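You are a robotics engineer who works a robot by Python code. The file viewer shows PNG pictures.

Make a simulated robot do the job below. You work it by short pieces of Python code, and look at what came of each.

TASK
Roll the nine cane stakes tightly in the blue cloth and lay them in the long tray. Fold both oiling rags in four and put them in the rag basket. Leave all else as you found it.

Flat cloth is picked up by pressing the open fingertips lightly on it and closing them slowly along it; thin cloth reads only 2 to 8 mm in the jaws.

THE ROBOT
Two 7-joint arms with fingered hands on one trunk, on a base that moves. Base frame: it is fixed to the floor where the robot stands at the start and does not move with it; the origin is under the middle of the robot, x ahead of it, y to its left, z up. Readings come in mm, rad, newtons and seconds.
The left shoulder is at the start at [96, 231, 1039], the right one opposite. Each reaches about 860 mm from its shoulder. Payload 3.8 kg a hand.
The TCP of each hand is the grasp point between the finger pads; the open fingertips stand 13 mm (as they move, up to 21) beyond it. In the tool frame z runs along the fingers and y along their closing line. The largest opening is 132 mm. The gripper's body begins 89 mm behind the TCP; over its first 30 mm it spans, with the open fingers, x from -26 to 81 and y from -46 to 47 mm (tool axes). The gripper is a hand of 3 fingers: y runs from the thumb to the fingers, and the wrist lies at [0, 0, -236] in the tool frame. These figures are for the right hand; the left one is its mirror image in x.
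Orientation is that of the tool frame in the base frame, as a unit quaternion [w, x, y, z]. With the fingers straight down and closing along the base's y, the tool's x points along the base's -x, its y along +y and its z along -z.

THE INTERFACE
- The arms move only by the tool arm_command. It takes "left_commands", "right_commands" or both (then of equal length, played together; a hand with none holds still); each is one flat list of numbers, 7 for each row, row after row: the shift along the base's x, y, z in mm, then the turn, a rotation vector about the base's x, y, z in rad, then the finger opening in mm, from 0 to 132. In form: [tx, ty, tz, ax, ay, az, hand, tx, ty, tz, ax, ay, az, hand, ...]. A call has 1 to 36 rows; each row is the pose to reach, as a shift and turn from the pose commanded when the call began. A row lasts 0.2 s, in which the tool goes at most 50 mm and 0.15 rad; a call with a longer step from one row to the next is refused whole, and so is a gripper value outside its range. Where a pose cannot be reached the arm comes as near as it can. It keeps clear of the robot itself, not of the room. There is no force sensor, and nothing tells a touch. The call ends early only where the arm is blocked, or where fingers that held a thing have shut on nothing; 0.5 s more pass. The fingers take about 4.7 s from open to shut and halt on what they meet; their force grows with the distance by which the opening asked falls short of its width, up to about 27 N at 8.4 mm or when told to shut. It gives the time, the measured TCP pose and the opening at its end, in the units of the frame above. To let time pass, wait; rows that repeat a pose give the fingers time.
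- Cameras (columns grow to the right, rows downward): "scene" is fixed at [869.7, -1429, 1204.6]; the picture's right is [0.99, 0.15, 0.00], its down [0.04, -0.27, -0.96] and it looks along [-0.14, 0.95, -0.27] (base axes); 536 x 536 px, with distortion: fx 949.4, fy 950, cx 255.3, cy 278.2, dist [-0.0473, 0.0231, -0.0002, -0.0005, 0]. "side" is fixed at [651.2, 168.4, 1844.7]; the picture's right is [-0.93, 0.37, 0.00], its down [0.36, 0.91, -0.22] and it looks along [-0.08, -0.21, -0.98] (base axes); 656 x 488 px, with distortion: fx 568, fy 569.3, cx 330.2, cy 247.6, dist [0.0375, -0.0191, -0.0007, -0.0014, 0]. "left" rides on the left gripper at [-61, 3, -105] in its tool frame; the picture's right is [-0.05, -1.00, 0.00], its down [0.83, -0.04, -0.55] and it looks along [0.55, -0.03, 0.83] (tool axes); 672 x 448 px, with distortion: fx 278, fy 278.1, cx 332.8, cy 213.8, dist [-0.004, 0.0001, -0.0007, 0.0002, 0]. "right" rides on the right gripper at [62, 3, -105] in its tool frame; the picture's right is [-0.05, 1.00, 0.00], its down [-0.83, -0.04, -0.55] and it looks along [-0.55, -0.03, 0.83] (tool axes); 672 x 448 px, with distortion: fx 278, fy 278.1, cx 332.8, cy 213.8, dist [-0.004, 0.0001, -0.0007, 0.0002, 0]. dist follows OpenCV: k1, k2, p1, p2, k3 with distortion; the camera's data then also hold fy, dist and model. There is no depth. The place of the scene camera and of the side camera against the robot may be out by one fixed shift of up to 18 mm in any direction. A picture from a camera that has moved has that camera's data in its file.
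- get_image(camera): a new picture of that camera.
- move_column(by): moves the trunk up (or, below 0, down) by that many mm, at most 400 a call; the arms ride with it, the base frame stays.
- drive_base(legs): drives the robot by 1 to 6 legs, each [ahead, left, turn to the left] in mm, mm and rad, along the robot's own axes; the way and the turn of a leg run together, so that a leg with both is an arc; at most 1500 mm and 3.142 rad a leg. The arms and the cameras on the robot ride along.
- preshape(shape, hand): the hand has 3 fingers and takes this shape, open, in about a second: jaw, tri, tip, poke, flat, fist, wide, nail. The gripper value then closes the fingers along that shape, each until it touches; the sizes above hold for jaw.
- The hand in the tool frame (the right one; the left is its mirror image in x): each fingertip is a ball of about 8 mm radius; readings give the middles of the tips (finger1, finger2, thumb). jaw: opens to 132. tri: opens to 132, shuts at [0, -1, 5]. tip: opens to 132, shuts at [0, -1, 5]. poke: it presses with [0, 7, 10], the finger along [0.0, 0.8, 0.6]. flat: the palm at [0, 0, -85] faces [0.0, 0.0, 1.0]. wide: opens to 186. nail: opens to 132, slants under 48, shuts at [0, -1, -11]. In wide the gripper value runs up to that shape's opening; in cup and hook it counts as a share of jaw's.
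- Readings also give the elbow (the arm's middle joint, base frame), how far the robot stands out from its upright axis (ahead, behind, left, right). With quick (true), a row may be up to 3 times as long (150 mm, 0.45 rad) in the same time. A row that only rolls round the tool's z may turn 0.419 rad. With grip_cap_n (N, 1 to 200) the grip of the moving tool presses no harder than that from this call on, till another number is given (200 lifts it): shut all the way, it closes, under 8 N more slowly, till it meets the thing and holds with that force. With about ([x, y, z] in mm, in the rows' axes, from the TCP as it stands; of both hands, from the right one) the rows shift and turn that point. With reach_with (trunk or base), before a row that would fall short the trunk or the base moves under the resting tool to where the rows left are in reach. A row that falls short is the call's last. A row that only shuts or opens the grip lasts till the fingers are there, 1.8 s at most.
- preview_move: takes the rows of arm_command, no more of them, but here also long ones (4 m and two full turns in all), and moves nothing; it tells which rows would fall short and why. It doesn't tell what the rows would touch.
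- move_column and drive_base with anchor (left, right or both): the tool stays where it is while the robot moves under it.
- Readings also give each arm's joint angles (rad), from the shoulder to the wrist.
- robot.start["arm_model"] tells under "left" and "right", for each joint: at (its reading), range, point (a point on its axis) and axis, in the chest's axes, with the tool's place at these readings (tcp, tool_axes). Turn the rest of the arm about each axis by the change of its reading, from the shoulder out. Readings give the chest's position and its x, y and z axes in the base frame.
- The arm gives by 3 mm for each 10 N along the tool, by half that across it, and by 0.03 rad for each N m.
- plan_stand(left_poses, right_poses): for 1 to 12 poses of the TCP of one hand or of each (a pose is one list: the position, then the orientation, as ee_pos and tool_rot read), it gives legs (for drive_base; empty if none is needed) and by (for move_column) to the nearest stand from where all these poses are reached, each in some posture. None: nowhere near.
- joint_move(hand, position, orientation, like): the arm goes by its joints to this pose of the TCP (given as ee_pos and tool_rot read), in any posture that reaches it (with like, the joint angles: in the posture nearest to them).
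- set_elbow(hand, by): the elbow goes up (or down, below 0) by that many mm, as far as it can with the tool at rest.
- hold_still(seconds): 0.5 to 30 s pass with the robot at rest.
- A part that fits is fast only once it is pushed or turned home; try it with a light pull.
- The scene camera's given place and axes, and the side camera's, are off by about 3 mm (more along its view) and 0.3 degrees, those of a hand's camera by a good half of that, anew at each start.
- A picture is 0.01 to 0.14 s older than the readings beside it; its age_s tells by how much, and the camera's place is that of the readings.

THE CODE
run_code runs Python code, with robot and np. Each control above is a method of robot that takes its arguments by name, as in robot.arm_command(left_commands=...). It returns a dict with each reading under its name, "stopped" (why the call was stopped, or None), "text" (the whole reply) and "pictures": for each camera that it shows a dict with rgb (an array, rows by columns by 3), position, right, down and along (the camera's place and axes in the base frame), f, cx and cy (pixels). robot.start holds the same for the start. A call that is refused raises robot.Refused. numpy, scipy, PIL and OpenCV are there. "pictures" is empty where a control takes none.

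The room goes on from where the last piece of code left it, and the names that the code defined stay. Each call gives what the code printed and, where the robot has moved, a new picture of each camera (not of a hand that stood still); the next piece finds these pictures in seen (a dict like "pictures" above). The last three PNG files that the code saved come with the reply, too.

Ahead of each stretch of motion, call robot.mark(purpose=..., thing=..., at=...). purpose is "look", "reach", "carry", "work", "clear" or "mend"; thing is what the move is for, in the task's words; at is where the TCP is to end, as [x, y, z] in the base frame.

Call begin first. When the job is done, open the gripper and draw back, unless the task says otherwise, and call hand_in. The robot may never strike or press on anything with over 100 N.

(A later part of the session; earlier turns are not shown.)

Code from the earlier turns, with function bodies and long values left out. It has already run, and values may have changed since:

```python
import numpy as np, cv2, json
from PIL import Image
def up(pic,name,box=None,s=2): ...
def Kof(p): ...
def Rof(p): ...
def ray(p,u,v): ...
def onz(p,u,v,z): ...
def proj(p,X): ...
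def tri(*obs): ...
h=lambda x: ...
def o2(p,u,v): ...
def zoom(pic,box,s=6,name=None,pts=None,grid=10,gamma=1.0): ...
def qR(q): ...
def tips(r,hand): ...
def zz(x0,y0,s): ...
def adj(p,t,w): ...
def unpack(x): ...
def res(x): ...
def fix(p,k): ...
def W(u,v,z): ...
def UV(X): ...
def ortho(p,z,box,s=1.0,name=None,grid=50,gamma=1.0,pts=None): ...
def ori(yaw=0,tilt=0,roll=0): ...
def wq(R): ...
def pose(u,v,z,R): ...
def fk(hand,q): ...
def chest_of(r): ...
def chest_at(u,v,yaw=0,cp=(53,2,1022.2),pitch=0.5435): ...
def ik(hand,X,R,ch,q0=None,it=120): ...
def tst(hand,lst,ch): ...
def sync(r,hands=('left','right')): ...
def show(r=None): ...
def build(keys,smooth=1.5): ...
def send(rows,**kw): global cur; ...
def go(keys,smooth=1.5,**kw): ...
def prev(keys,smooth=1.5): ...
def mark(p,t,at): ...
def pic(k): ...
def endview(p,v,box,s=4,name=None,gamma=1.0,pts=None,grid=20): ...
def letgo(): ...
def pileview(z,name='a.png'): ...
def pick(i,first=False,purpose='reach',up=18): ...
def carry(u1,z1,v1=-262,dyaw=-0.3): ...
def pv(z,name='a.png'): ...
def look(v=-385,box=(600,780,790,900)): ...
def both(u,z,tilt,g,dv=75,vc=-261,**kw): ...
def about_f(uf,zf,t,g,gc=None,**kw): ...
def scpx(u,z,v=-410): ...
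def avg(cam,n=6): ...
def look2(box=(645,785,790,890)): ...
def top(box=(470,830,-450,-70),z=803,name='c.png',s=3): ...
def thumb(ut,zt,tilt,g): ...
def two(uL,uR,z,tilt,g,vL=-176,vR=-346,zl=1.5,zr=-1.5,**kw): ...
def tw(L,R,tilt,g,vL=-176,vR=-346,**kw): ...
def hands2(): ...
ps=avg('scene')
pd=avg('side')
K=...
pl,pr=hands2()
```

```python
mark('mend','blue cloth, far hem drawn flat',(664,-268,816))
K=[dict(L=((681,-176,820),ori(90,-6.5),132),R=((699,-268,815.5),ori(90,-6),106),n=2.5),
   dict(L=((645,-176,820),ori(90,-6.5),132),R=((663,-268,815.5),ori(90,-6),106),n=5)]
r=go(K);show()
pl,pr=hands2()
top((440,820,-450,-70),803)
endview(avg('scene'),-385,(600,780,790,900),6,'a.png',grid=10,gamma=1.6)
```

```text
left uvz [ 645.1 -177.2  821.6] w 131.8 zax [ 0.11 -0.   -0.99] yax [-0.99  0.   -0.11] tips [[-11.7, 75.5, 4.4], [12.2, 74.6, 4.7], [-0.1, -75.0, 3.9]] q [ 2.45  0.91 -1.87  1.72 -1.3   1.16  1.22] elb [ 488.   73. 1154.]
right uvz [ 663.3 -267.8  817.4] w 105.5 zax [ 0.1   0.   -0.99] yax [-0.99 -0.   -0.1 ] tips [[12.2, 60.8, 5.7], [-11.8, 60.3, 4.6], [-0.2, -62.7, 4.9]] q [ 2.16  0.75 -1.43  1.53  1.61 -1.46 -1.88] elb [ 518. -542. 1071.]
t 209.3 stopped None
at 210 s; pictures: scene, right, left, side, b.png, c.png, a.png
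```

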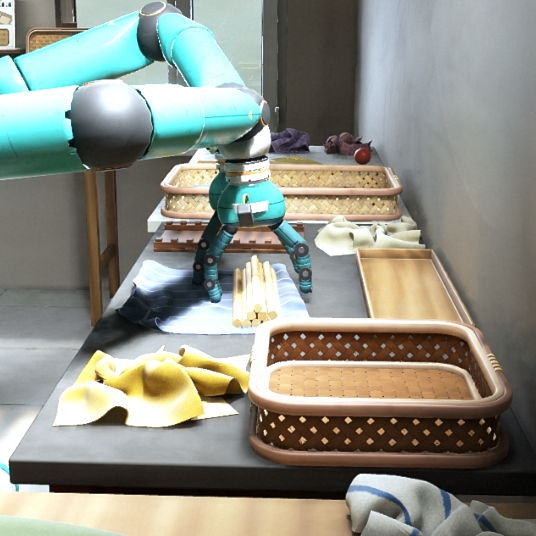

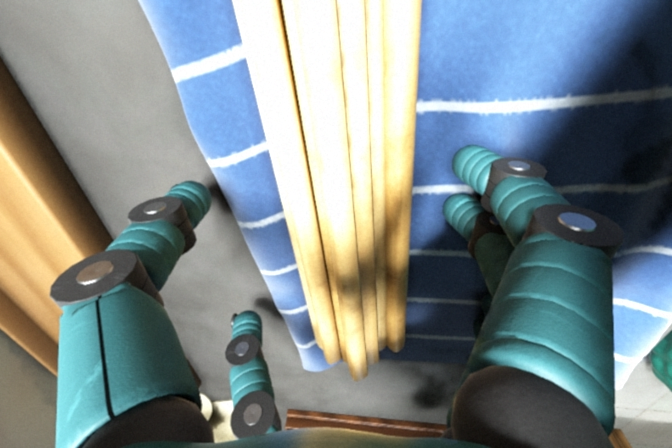

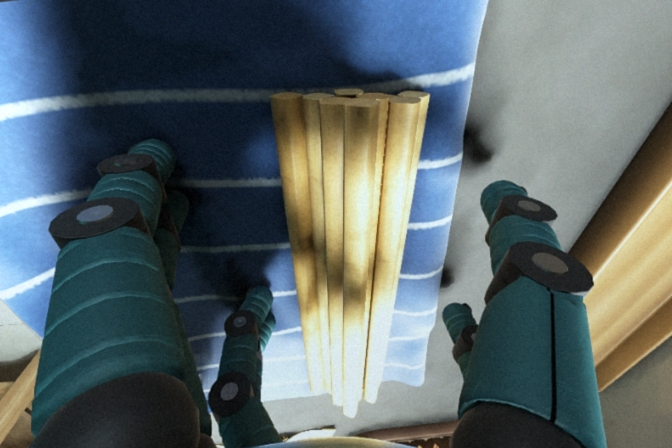

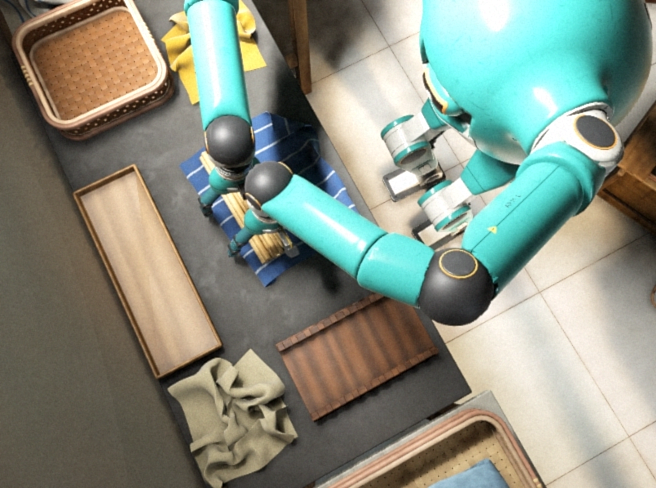

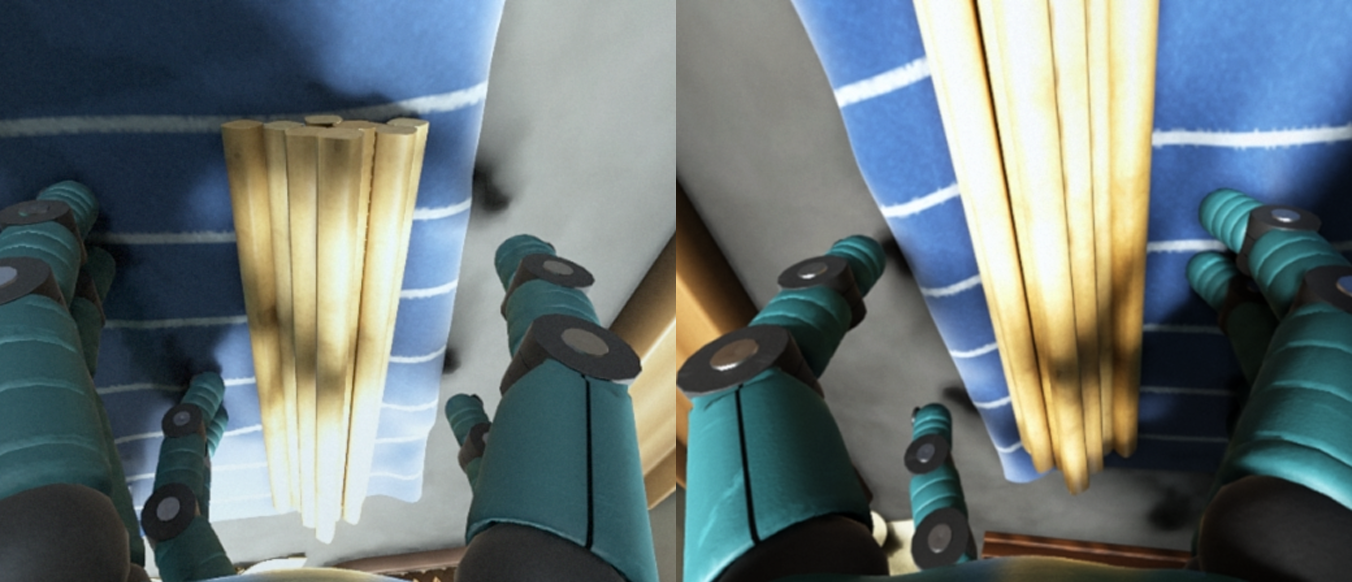

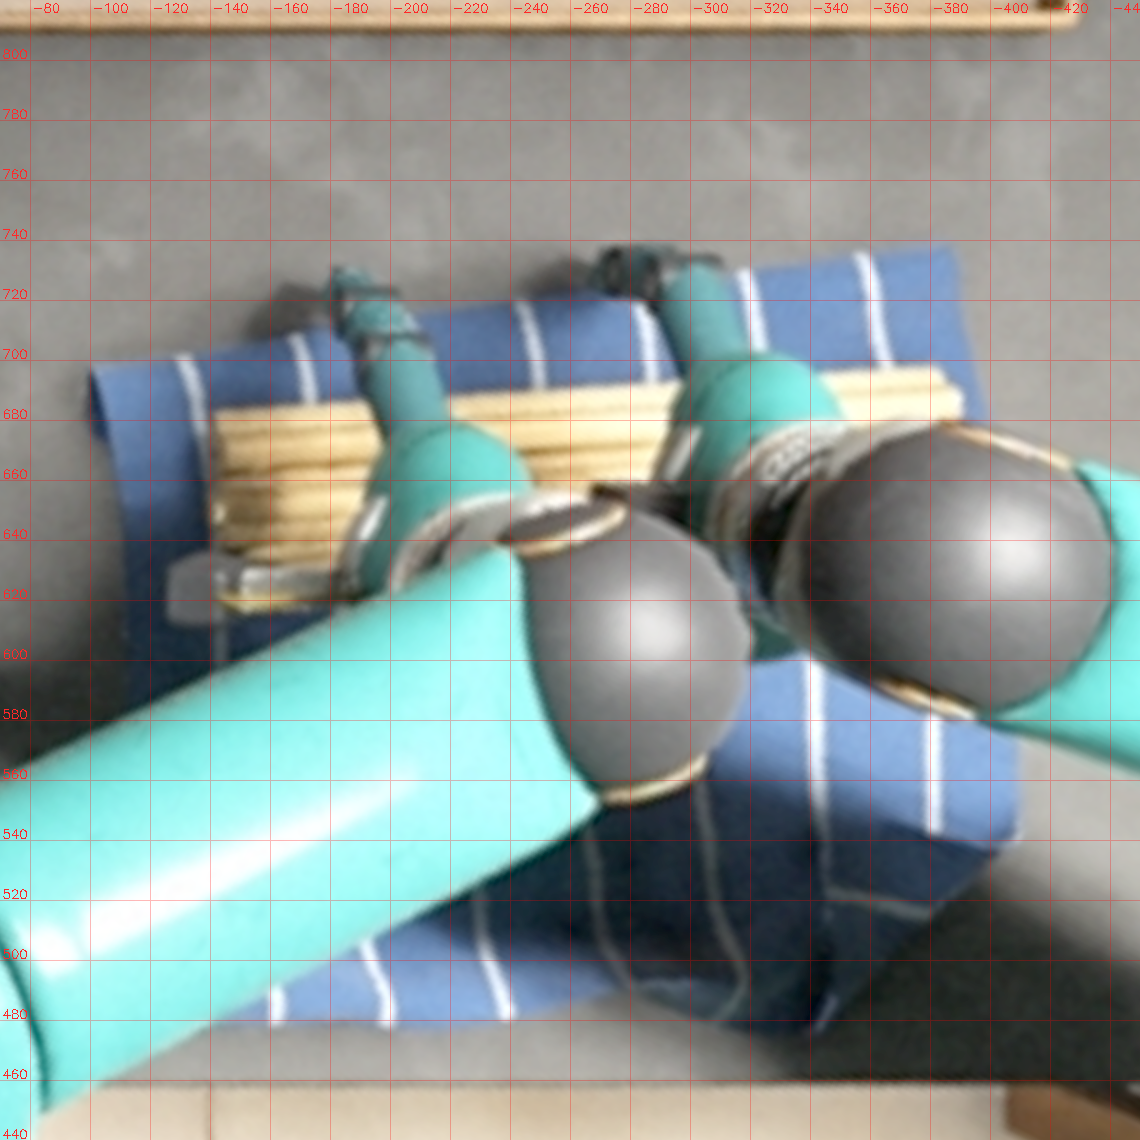

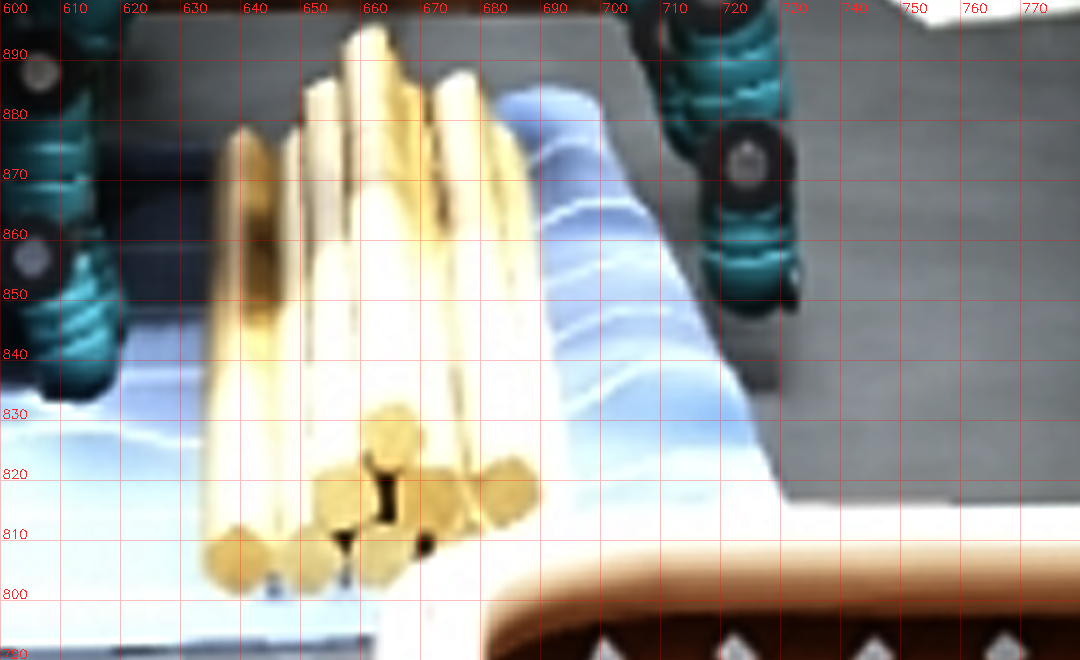

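```python
mark('reach','far edge of the blue cloth',(728,-350,840))
K=[dict(L=((647,-177,858),ori(90,-3),110),R=((664,-275,856),ori(90,-3),85),n=4),
   dict(L=((690,-184,862),ori(90,5),60),R=((705,-335,860),ori(90,5),45),n=8),
   dict(L=((719.5,-188,843),ori(90,10),26),R=((728.5,-350,840),ori(90,10),26),n=6)]
r=go(K);show()
pl,pr=hands2()
a=ortho(pr,808,(640,770,-420,-270),4,grid=10,gamma=1.3)
b=ortho(pl,808,(640,770,-250,-100),4,grid=10,gamma=0.7)
Image.fromarray(np.hstack([b,a])).save('a.png')
endview(avg('scene'),-350,(620,780,790,890),6,'c.png',grid=10,gamma=1.3)
```

```text
left uvz [ 719.8 -188.7  842.9] w 26.6 zax [-0.17 -0.   -0.98] yax [-0.98  0.    0.17] tips [[-12.5, 19.9, 5.0], [11.8, 21.7, 4.9], [0.0, -19.6, 3.3]] q [ 2.31  0.6  -1.76  0.87 -1.02  1.58  0.7 ] elb [ 517.  -16. 1101.]
right uvz [ 727.8 -349.9  840.2] w 26.3 zax [-0.17  0.   -0.99] yax [-0.99 -0.01  0.17] tips [[11.9, 20.0, 4.9], [-12.2, 20.8, 5.8], [-0.2, -21.4, 4.0]] q [ 2.15  0.68 -1.39  0.91  1.8  -1.72 -2.43] elb [ 523. -520. 1063.]
t 214.1 stopped None
at 214 s; pictures: scene, right, left, side, b.png, a.png, c.png
```

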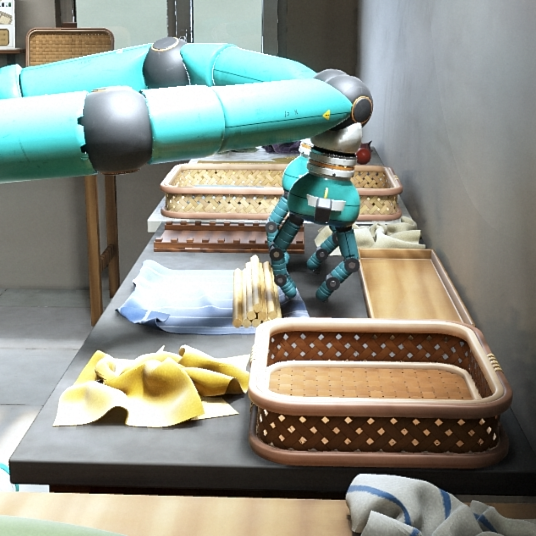

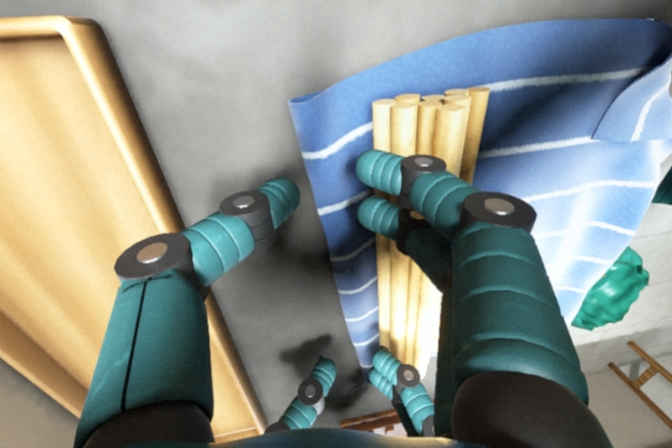

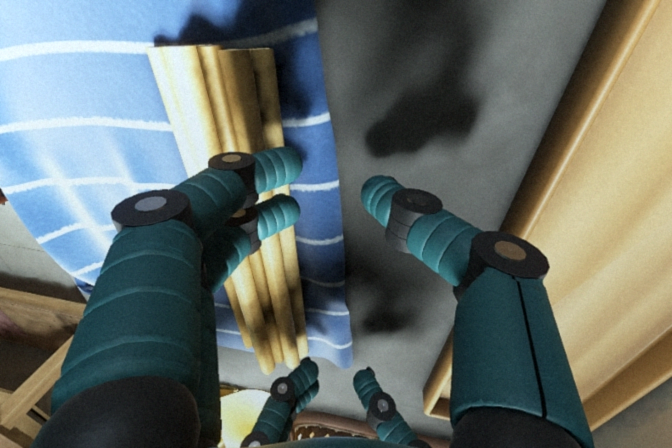

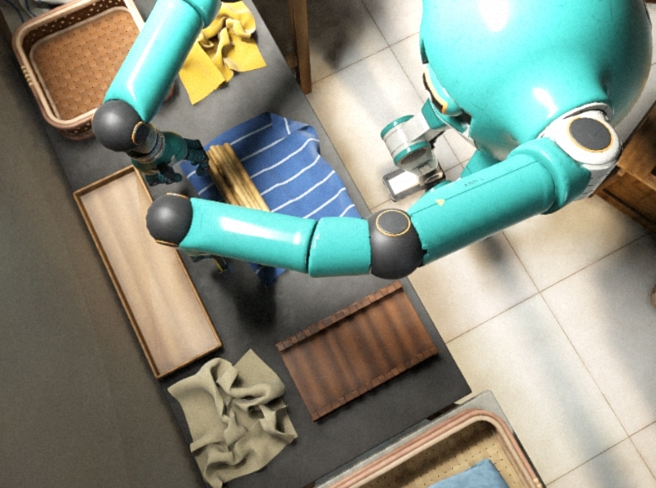

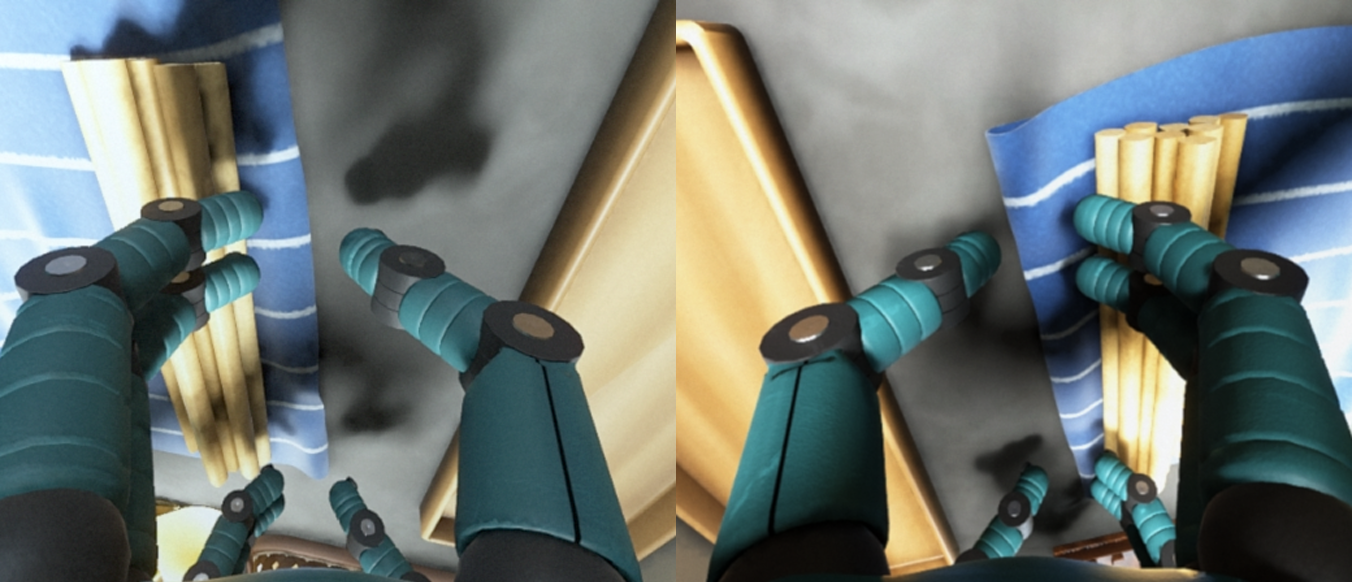

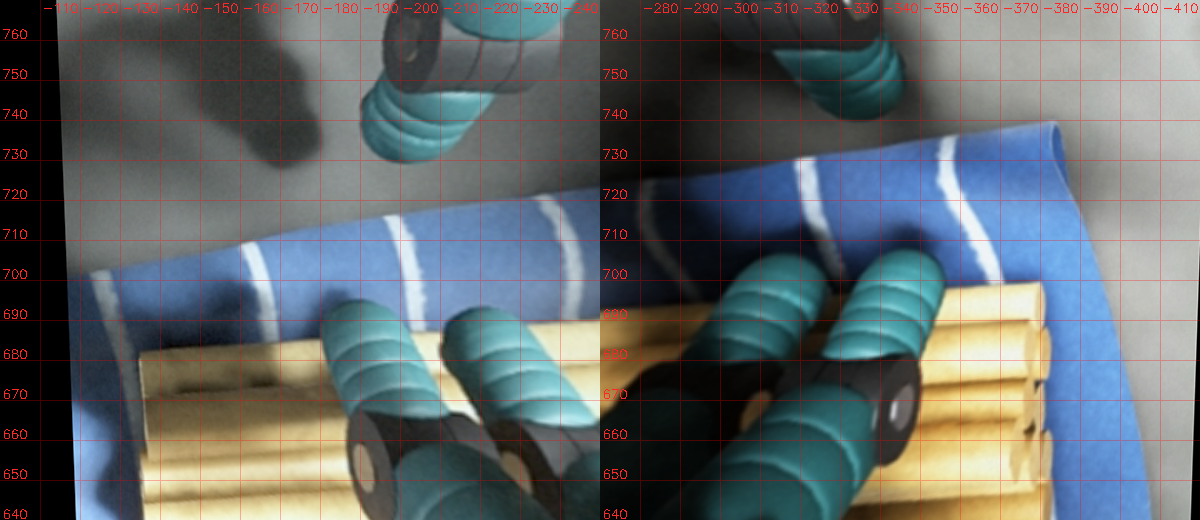

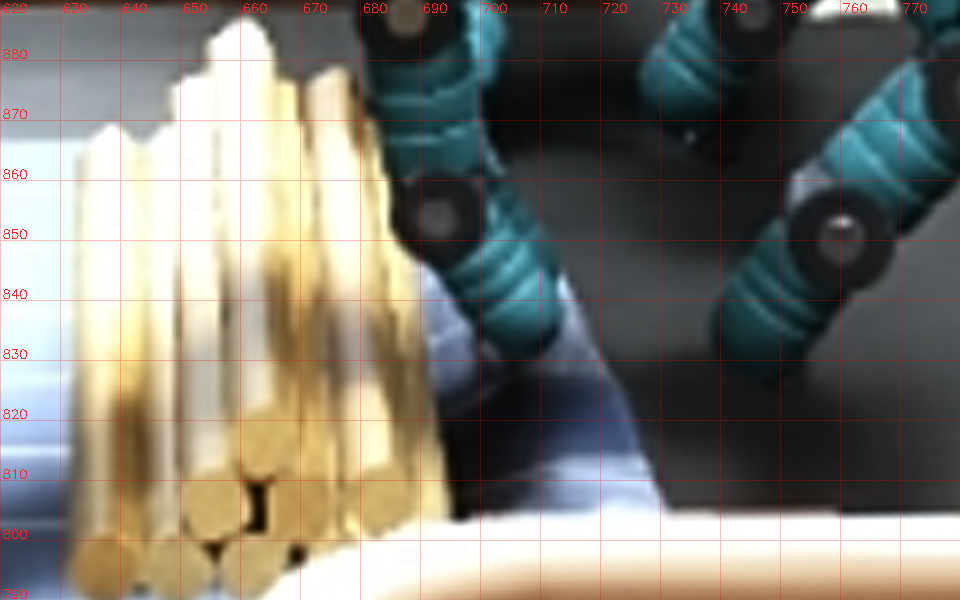

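```python
K=[dict(L=((720,-188,826),ori(90,10),26),R=((735,-350,824),ori(90,10),26),n=1.5),
   dict(L=((720,-188,818.5),ori(90,10),26),R=((736,-350,815.5),ori(90,10),26),n=1.5),
   dict(L=((707,-188,817.5),ori(90,10),0),R=((722.5,-350,814.5),ori(90,10),0),n=7),
   dict(L=((707,-188,817.5),ori(90,10),0),R=((722.5,-350,814.5),ori(90,10),0),n=1.5)]
r=go(K,grip_cap_n=16);show()
mark('work','far flap of the blue cloth, over the stakes',(705,-350,848))
r=go([dict(L=((694,-188,850),ori(90,2),0),R=((707,-350,848),ori(90,2),0),n=4)]);show()
look(v=-350,box=(600,780,790,900))
```

```text
left uvz [ 708.2 -188.9  817.7] w 0.0 zax [-0.17 -0.   -0.98] yax [-0.98  0.    0.17] tips [[-12.1, 3.2, 5.2], [12.4, 3.4, 4.7], [0.4, -2.9, 3.7]] q [ 2.29  0.63 -1.77  0.98 -1.04  1.51  0.75] elb [ 518.   -4. 1094.]
right uvz [ 723.1 -350.2  814.9] w 0.0 zax [-0.17  0.   -0.99] yax [-0.99 -0.    0.17] tips [[11.7, 2.9, 4.9], [-11.5, 3.6, 6.4], [0.6, -4.7, 3.9]] q [ 2.1   0.69 -1.38  0.96  1.78 -1.68 -2.4 ] elb [ 523. -528. 1049.]
t 217.2 stopped None
left uvz [ 694.3 -188.2  849.8] w 0.0 zax [-0.04  0.   -1.  ] yax [-1.    0.    0.04] tips [[-12.1, 4.3, 4.8], [11.8, 4.0, 5.3], [0.3, -4.2, 2.7]] q [ 2.41  0.76 -1.81  1.28 -1.09  1.37  0.91] elb [ 504.   29. 1138.]
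right uvz [ 707.1 -350.4  847.9] w 0.0 zax [-0.04  0.   -1.  ] yax [-1.   -0.    0.04] tips [[12.4, 1.6, 3.9], [-11.8, 0.9, 5.4], [0.5, -2.2, 3.1]] q [ 2.15  0.84 -1.4   1.28  1.75 -1.6  -2.23] elb [ 512. -569. 1077.]
t 218.9 stopped None
at 220 s; pictures: scene, right, left, side, a.png, b.png
```

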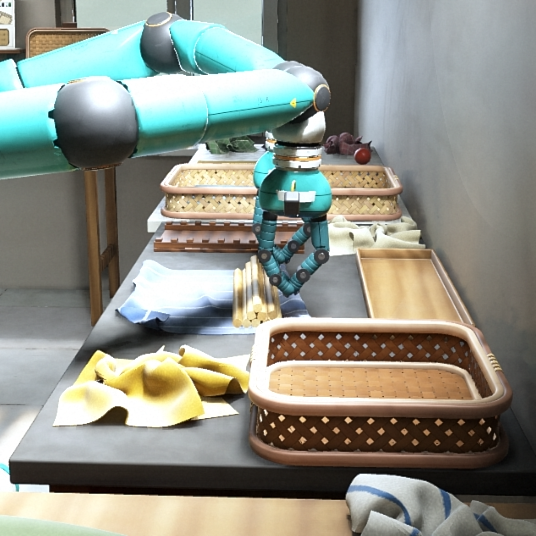

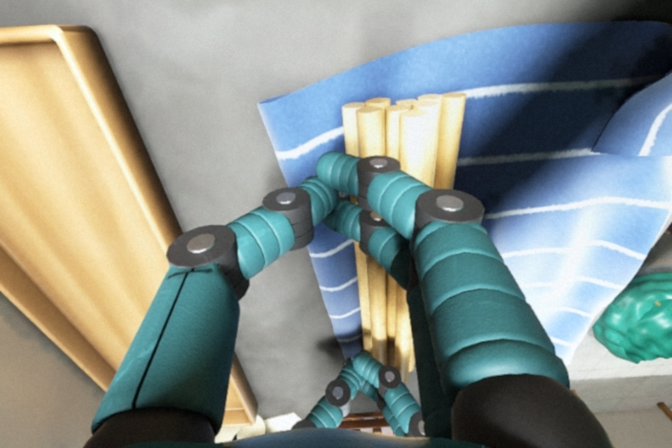

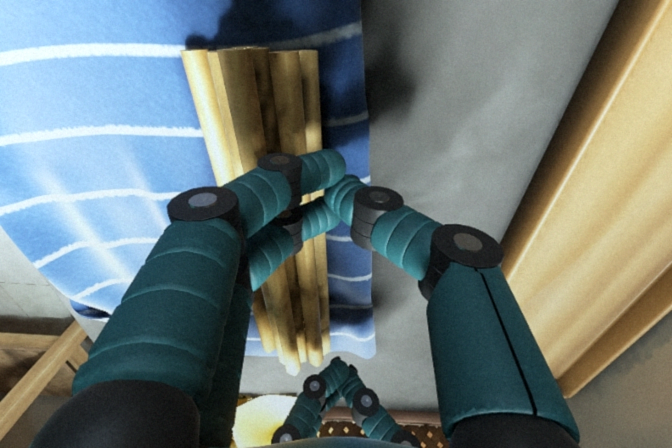

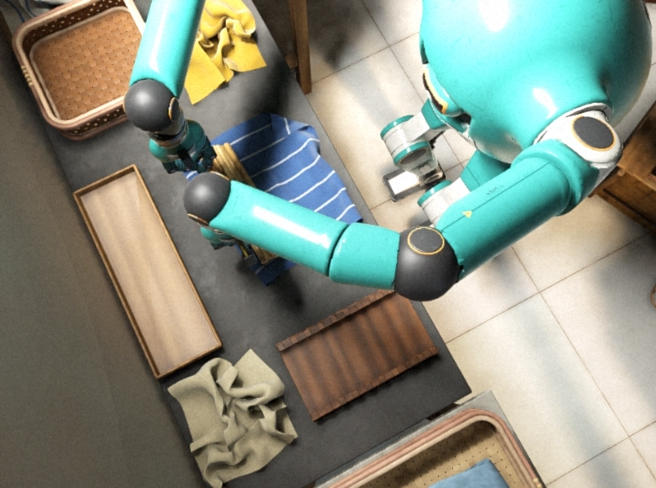

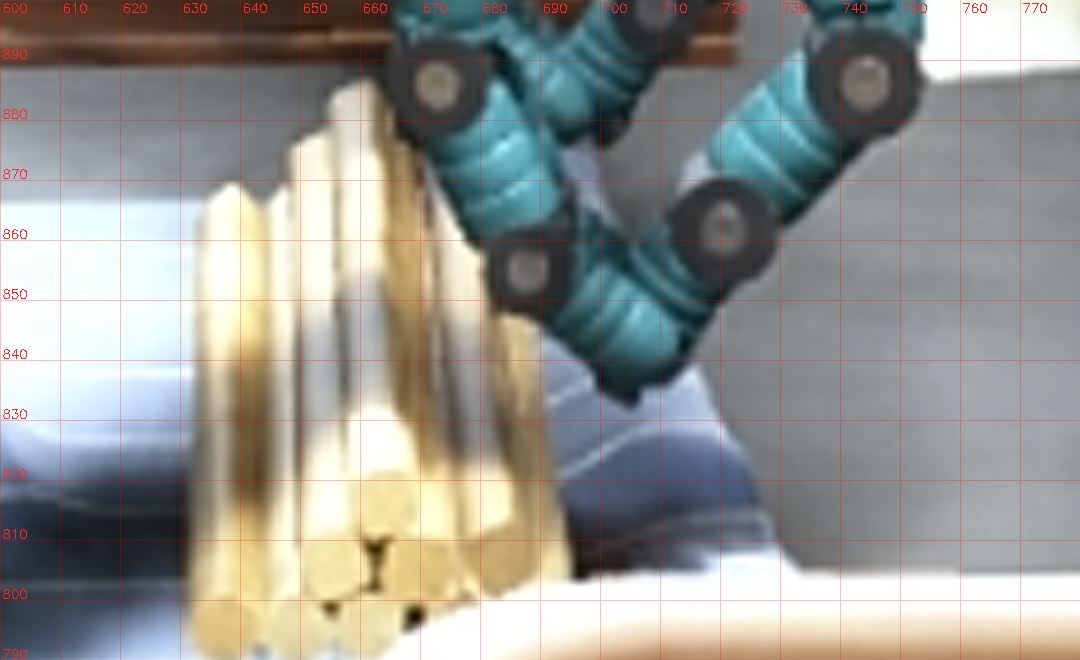

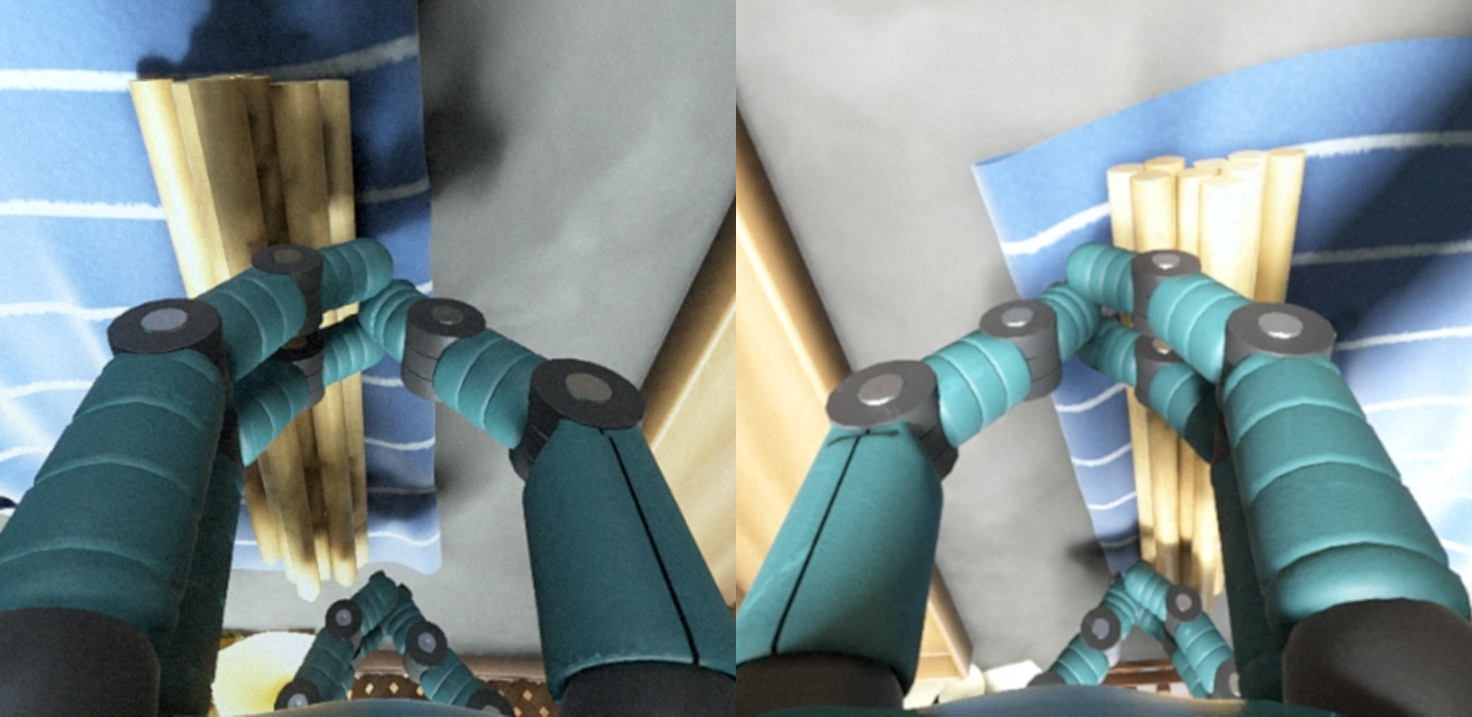

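```python
def at_thumb(ut,zt,tilt,g,d=None):
    d=(g+17.5)/2 if d is None else d;a=np.radians(tilt)
    return (ut-d*np.cos(a)+3.5*np.sin(a), zt+d*np.sin(a)+3.5*np.cos(a))
def tk(uL,uR,dz,tilt,g,d=None,vL=-196,vR=-346,**kw):
    return tw(at_thumb(uL,808.3+dz,tilt,g,d),at_thumb(uR,804.8+dz,tilt,g,d),tilt,g,vL=vL,vR=vR,**kw)
mark('mend','cane stakes, slid back on the blue cloth',(700,-346,810))
K=[tk(709,729,22,15,0,4,n=3),tk(709,729,0,15,0,4,n=3),tk(709,729,0,15,0,4,n=1),
   tk(709,729,0,9,14,n=4),tk(709,729,0,6,28,n=4),tk(709,729,0,4.2,46,n=5)]
r=go(K);show()
pl,pr=hands2()
top((440,820,-450,-70),803)
endview(avg('scene'),-385,(570,750,790,900),6,'a.png',grid=10,gamma=1.6)
```

```text
left uvz [ 678.2 -197.8  818.3] w 50.0 zax [-0.07 -0.   -1.  ] yax [-1.    0.01  0.07] tips [[-12.6, 31.2, 6.3], [11.2, 33.7, 4.7], [0.2, -36.0, 5.7]] q [ 2.36  0.74 -1.81  1.32 -1.1   1.33  0.95] elb [ 509.   26. 1123.]
right uvz [ 697.2 -345.5  813.5] w 49.7 zax [-0.07  0.01 -1.  ] yax [-1.   -0.    0.07] tips [[12.5, 30.6, 5.3], [-12.4, 30.7, 4.2], [0.6, -36.2, 4.4]] q [ 2.1   0.82 -1.41  1.29  1.74 -1.56 -2.21] elb [ 514. -568. 1060.]
t 224.8 stopped None
at 225 s; pictures: scene, right, left, side, b.png, c.png, a.png
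```

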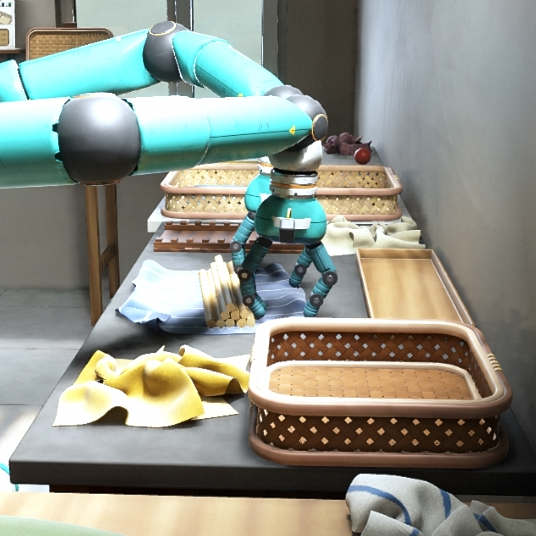

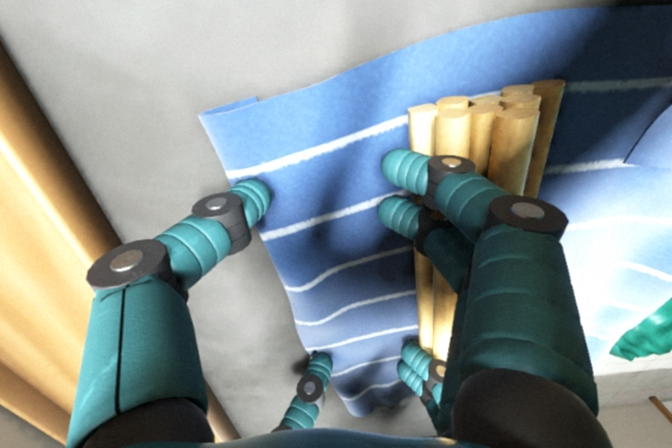

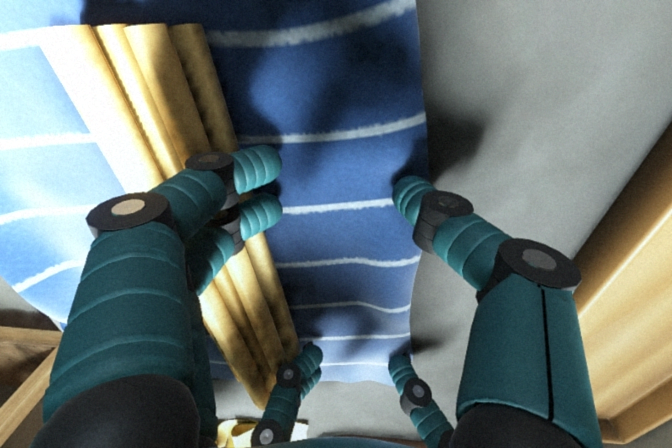

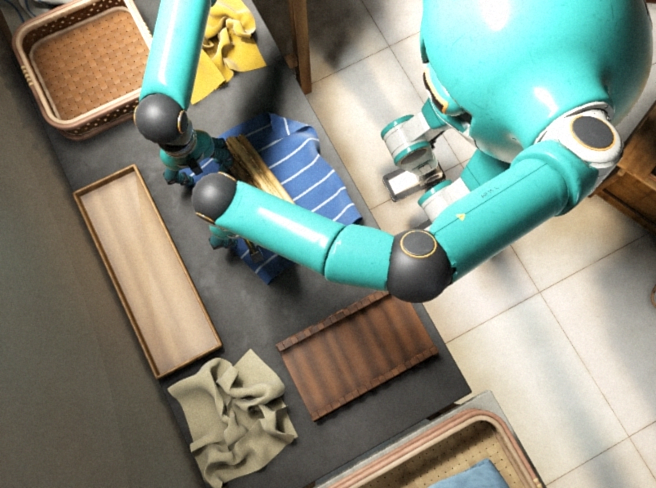

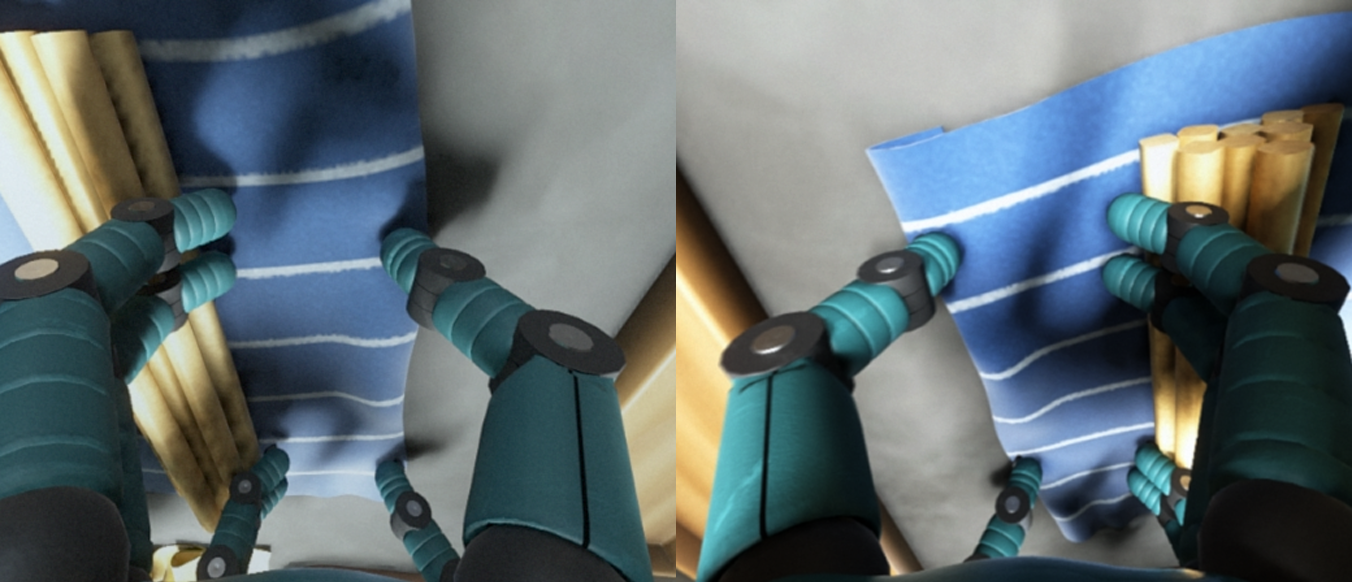

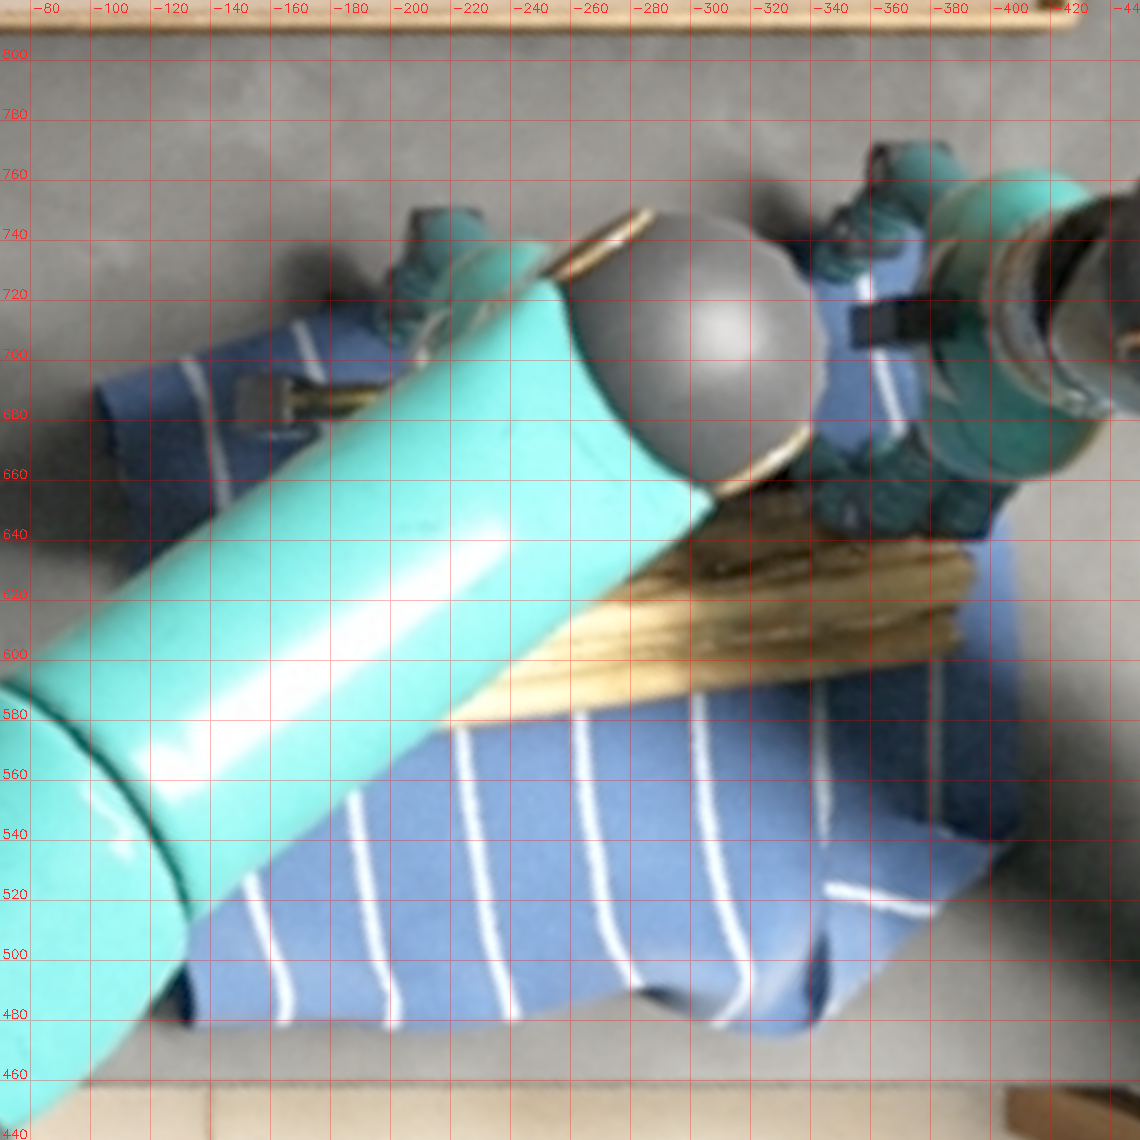

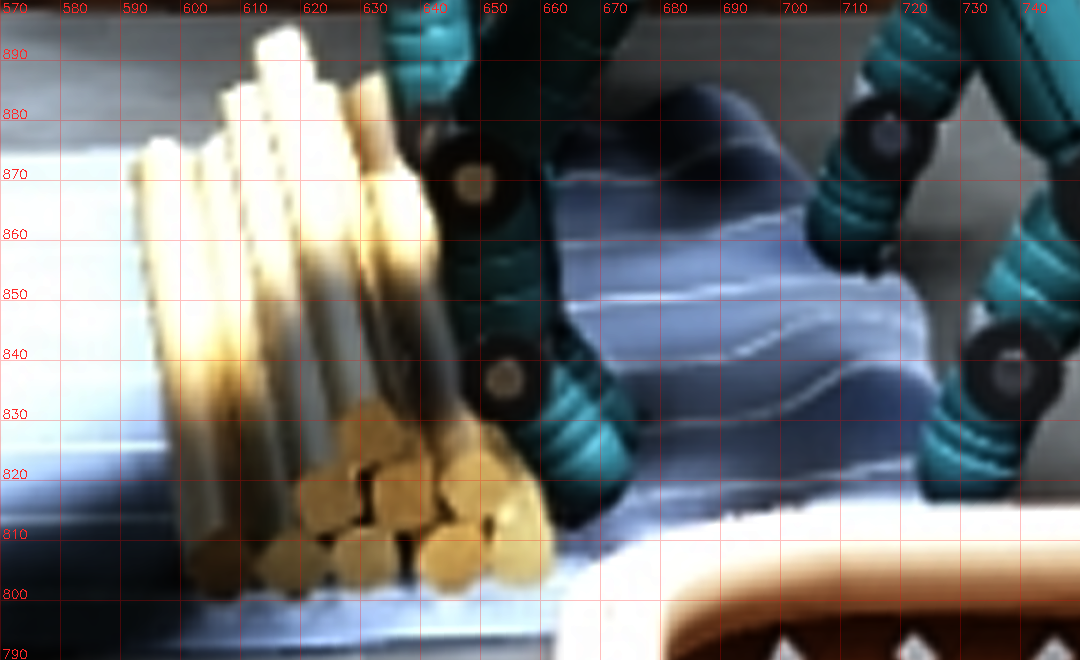

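```python
mark('reach','far edge of the blue cloth',(704,-346,809))
K=[tk(709,729,0,7,30,n=3),tk(709,729,0,8,16,n=3),tk(708,728,-0.3,5,16,n=1),
   tk(688,708,-0.3,4,0,7,n=5),tk(688,708,-0.3,4,0,7,n=1.5)]
r=go(K,grip_cap_n=16);show()
mark('work','far flap of the blue cloth, over the stakes',(700,-346,845))
r=go([tw((682,845),(699,842),0,0,vL=-196,n=3)]);show()
look(v=-350,box=(580,760,790,900))
```

```text
left uvz [ 682.2 -196.9  816.6] w 0.0 zax [-0.07  0.   -1.  ] yax [-1.    0.    0.07] tips [[-11.7, 3.0, 5.4], [12.3, 4.0, 5.6], [0.6, -6.8, 3.2]] q [ 2.35  0.73 -1.81  1.3  -1.11  1.34  0.94] elb [ 509.   24. 1121.]
right uvz [ 700.9 -345.8  811.7] w 0.0 zax [-0.07  0.   -1.  ] yax [-1.    0.    0.07] tips [[12.3, 4.7, 5.8], [-12.1, 4.3, 6.3], [0.2, -5.1, 4.7]] q [ 2.09  0.81 -1.4   1.27  1.74 -1.57 -2.22] elb [ 515. -566. 1057.]
t 228.9 stopped None
left uvz [ 682.5 -196.6  845. ] w 0.0 zax [ 0.  0. -1.] yax [-1.  0. -0.] tips [[-11.7, 3.0, 5.4], [11.5, 3.7, 6.2], [0.6, -6.8, 3.2]] q [ 2.41  0.77 -1.81  1.38 -1.14  1.33  1.  ] elb [ 501.   33. 1142.]
right uvz [ 698.4 -345.6  842.6] w 0.0 zax [-0.  0. -1.] yax [-1. -0.  0.] tips [[11.8, 4.1, 5.5], [-12.7, 5.8, 5.6], [-0.4, -4.0, 4.5]] q [ 2.14  0.86 -1.4   1.37  1.72 -1.56 -2.16] elb [ 510. -577. 1078.]
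t 230.4 stopped None
at 231 s; pictures: scene, right, left, side, a.png, b.png
```

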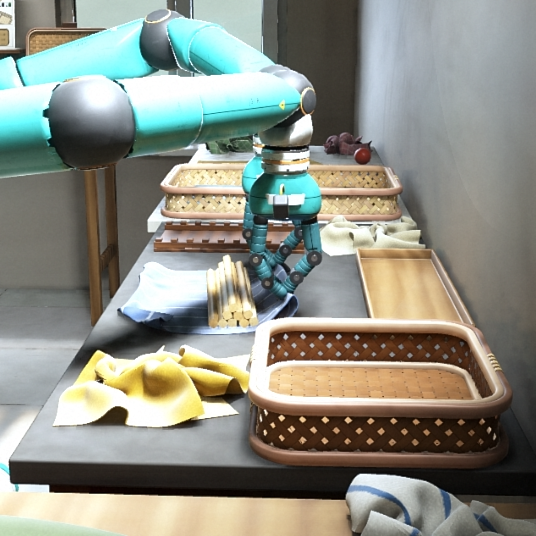

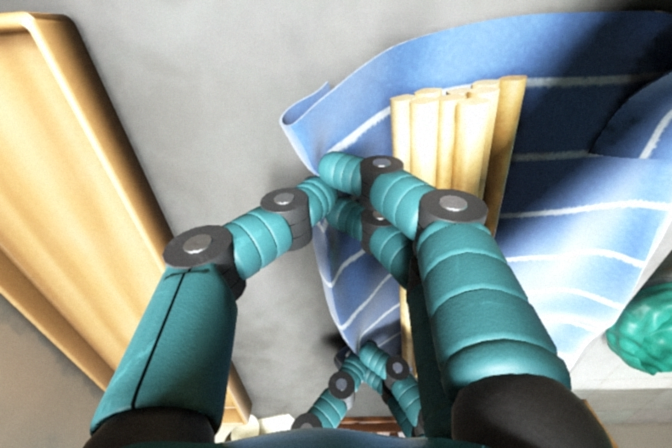

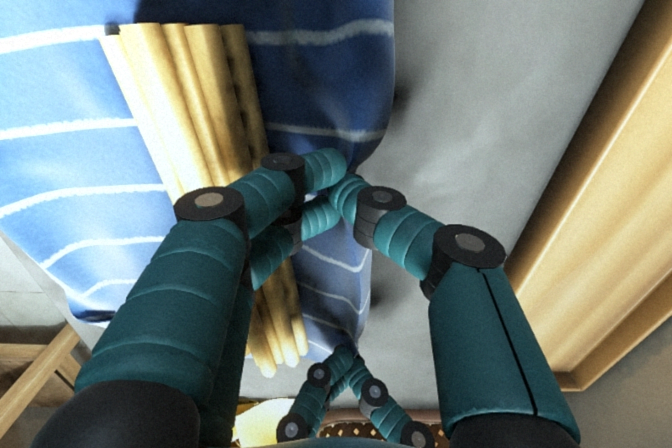

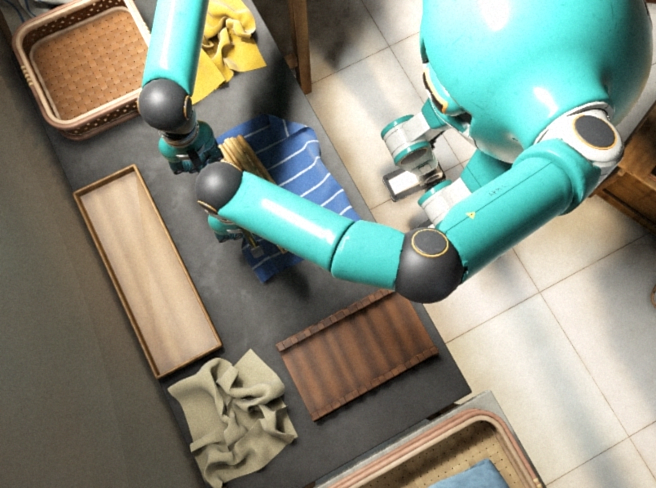

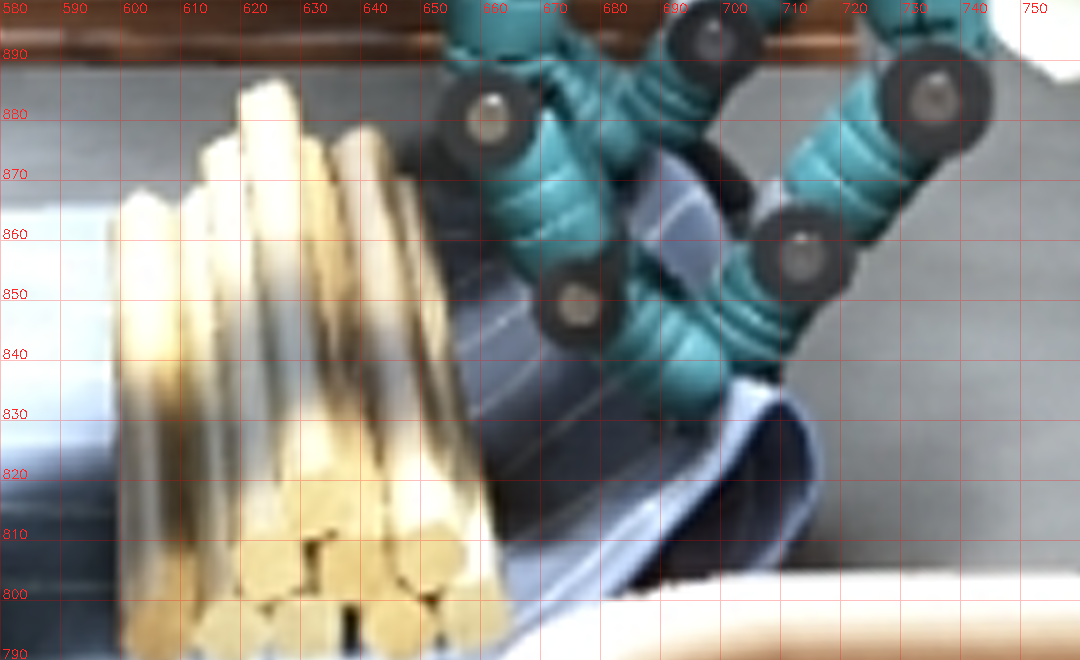

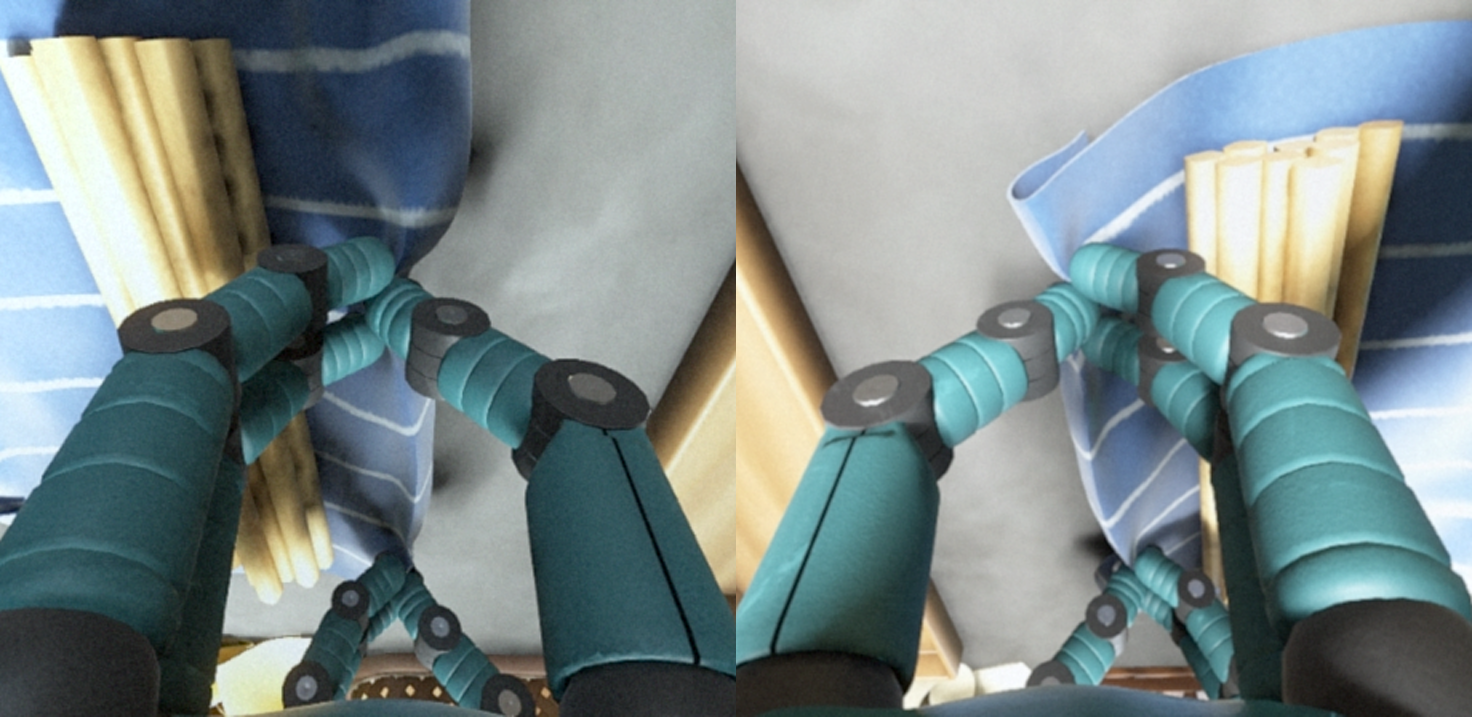

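```python
mark('work','far flap of the blue cloth, over the stakes',(590,-346,831))
K=[tw((660,861),(677,858),-4,0,vL=-196,n=2),tw((628,865),(645,862),-9,0,vL=-196,n=2),
   tw((596,856),(613,853),-15,0,vL=-196,n=3.5),tw((575,841),(592,838),-20,0,vL=-196,n=4)]
r=go(K);show()
look(v=-385,box=(530,710,790,900))
top((440,760,-450,-70),820)
```

```text
left uvz [ 575.4 -197.5  840.9] w 0.0 zax [ 0.34  0.   -0.94] yax [-0.94  0.   -0.34] tips [[-11.7, 3.0, 5.4], [11.5, 3.7, 6.2], [0.6, -6.8, 3.2]] q [ 2.66  0.91 -1.96  2.15 -1.6   1.07  1.75] elb [ 463.   63. 1205.]
right uvz [ 591.6 -346.3  838. ] w 0.0 zax [ 0.34  0.   -0.94] yax [-0.94 -0.   -0.34] tips [[11.8, 4.1, 5.5], [-12.7, 5.8, 5.6], [0.0, -4.2, 3.2]] q [ 2.17  1.1  -1.43  2.18  1.38 -1.44 -1.54] elb [ 478. -642. 1094.]
t 233.5 stopped None
at 234 s; pictures: scene, right, left, side, a.png, b.png, c.png
```

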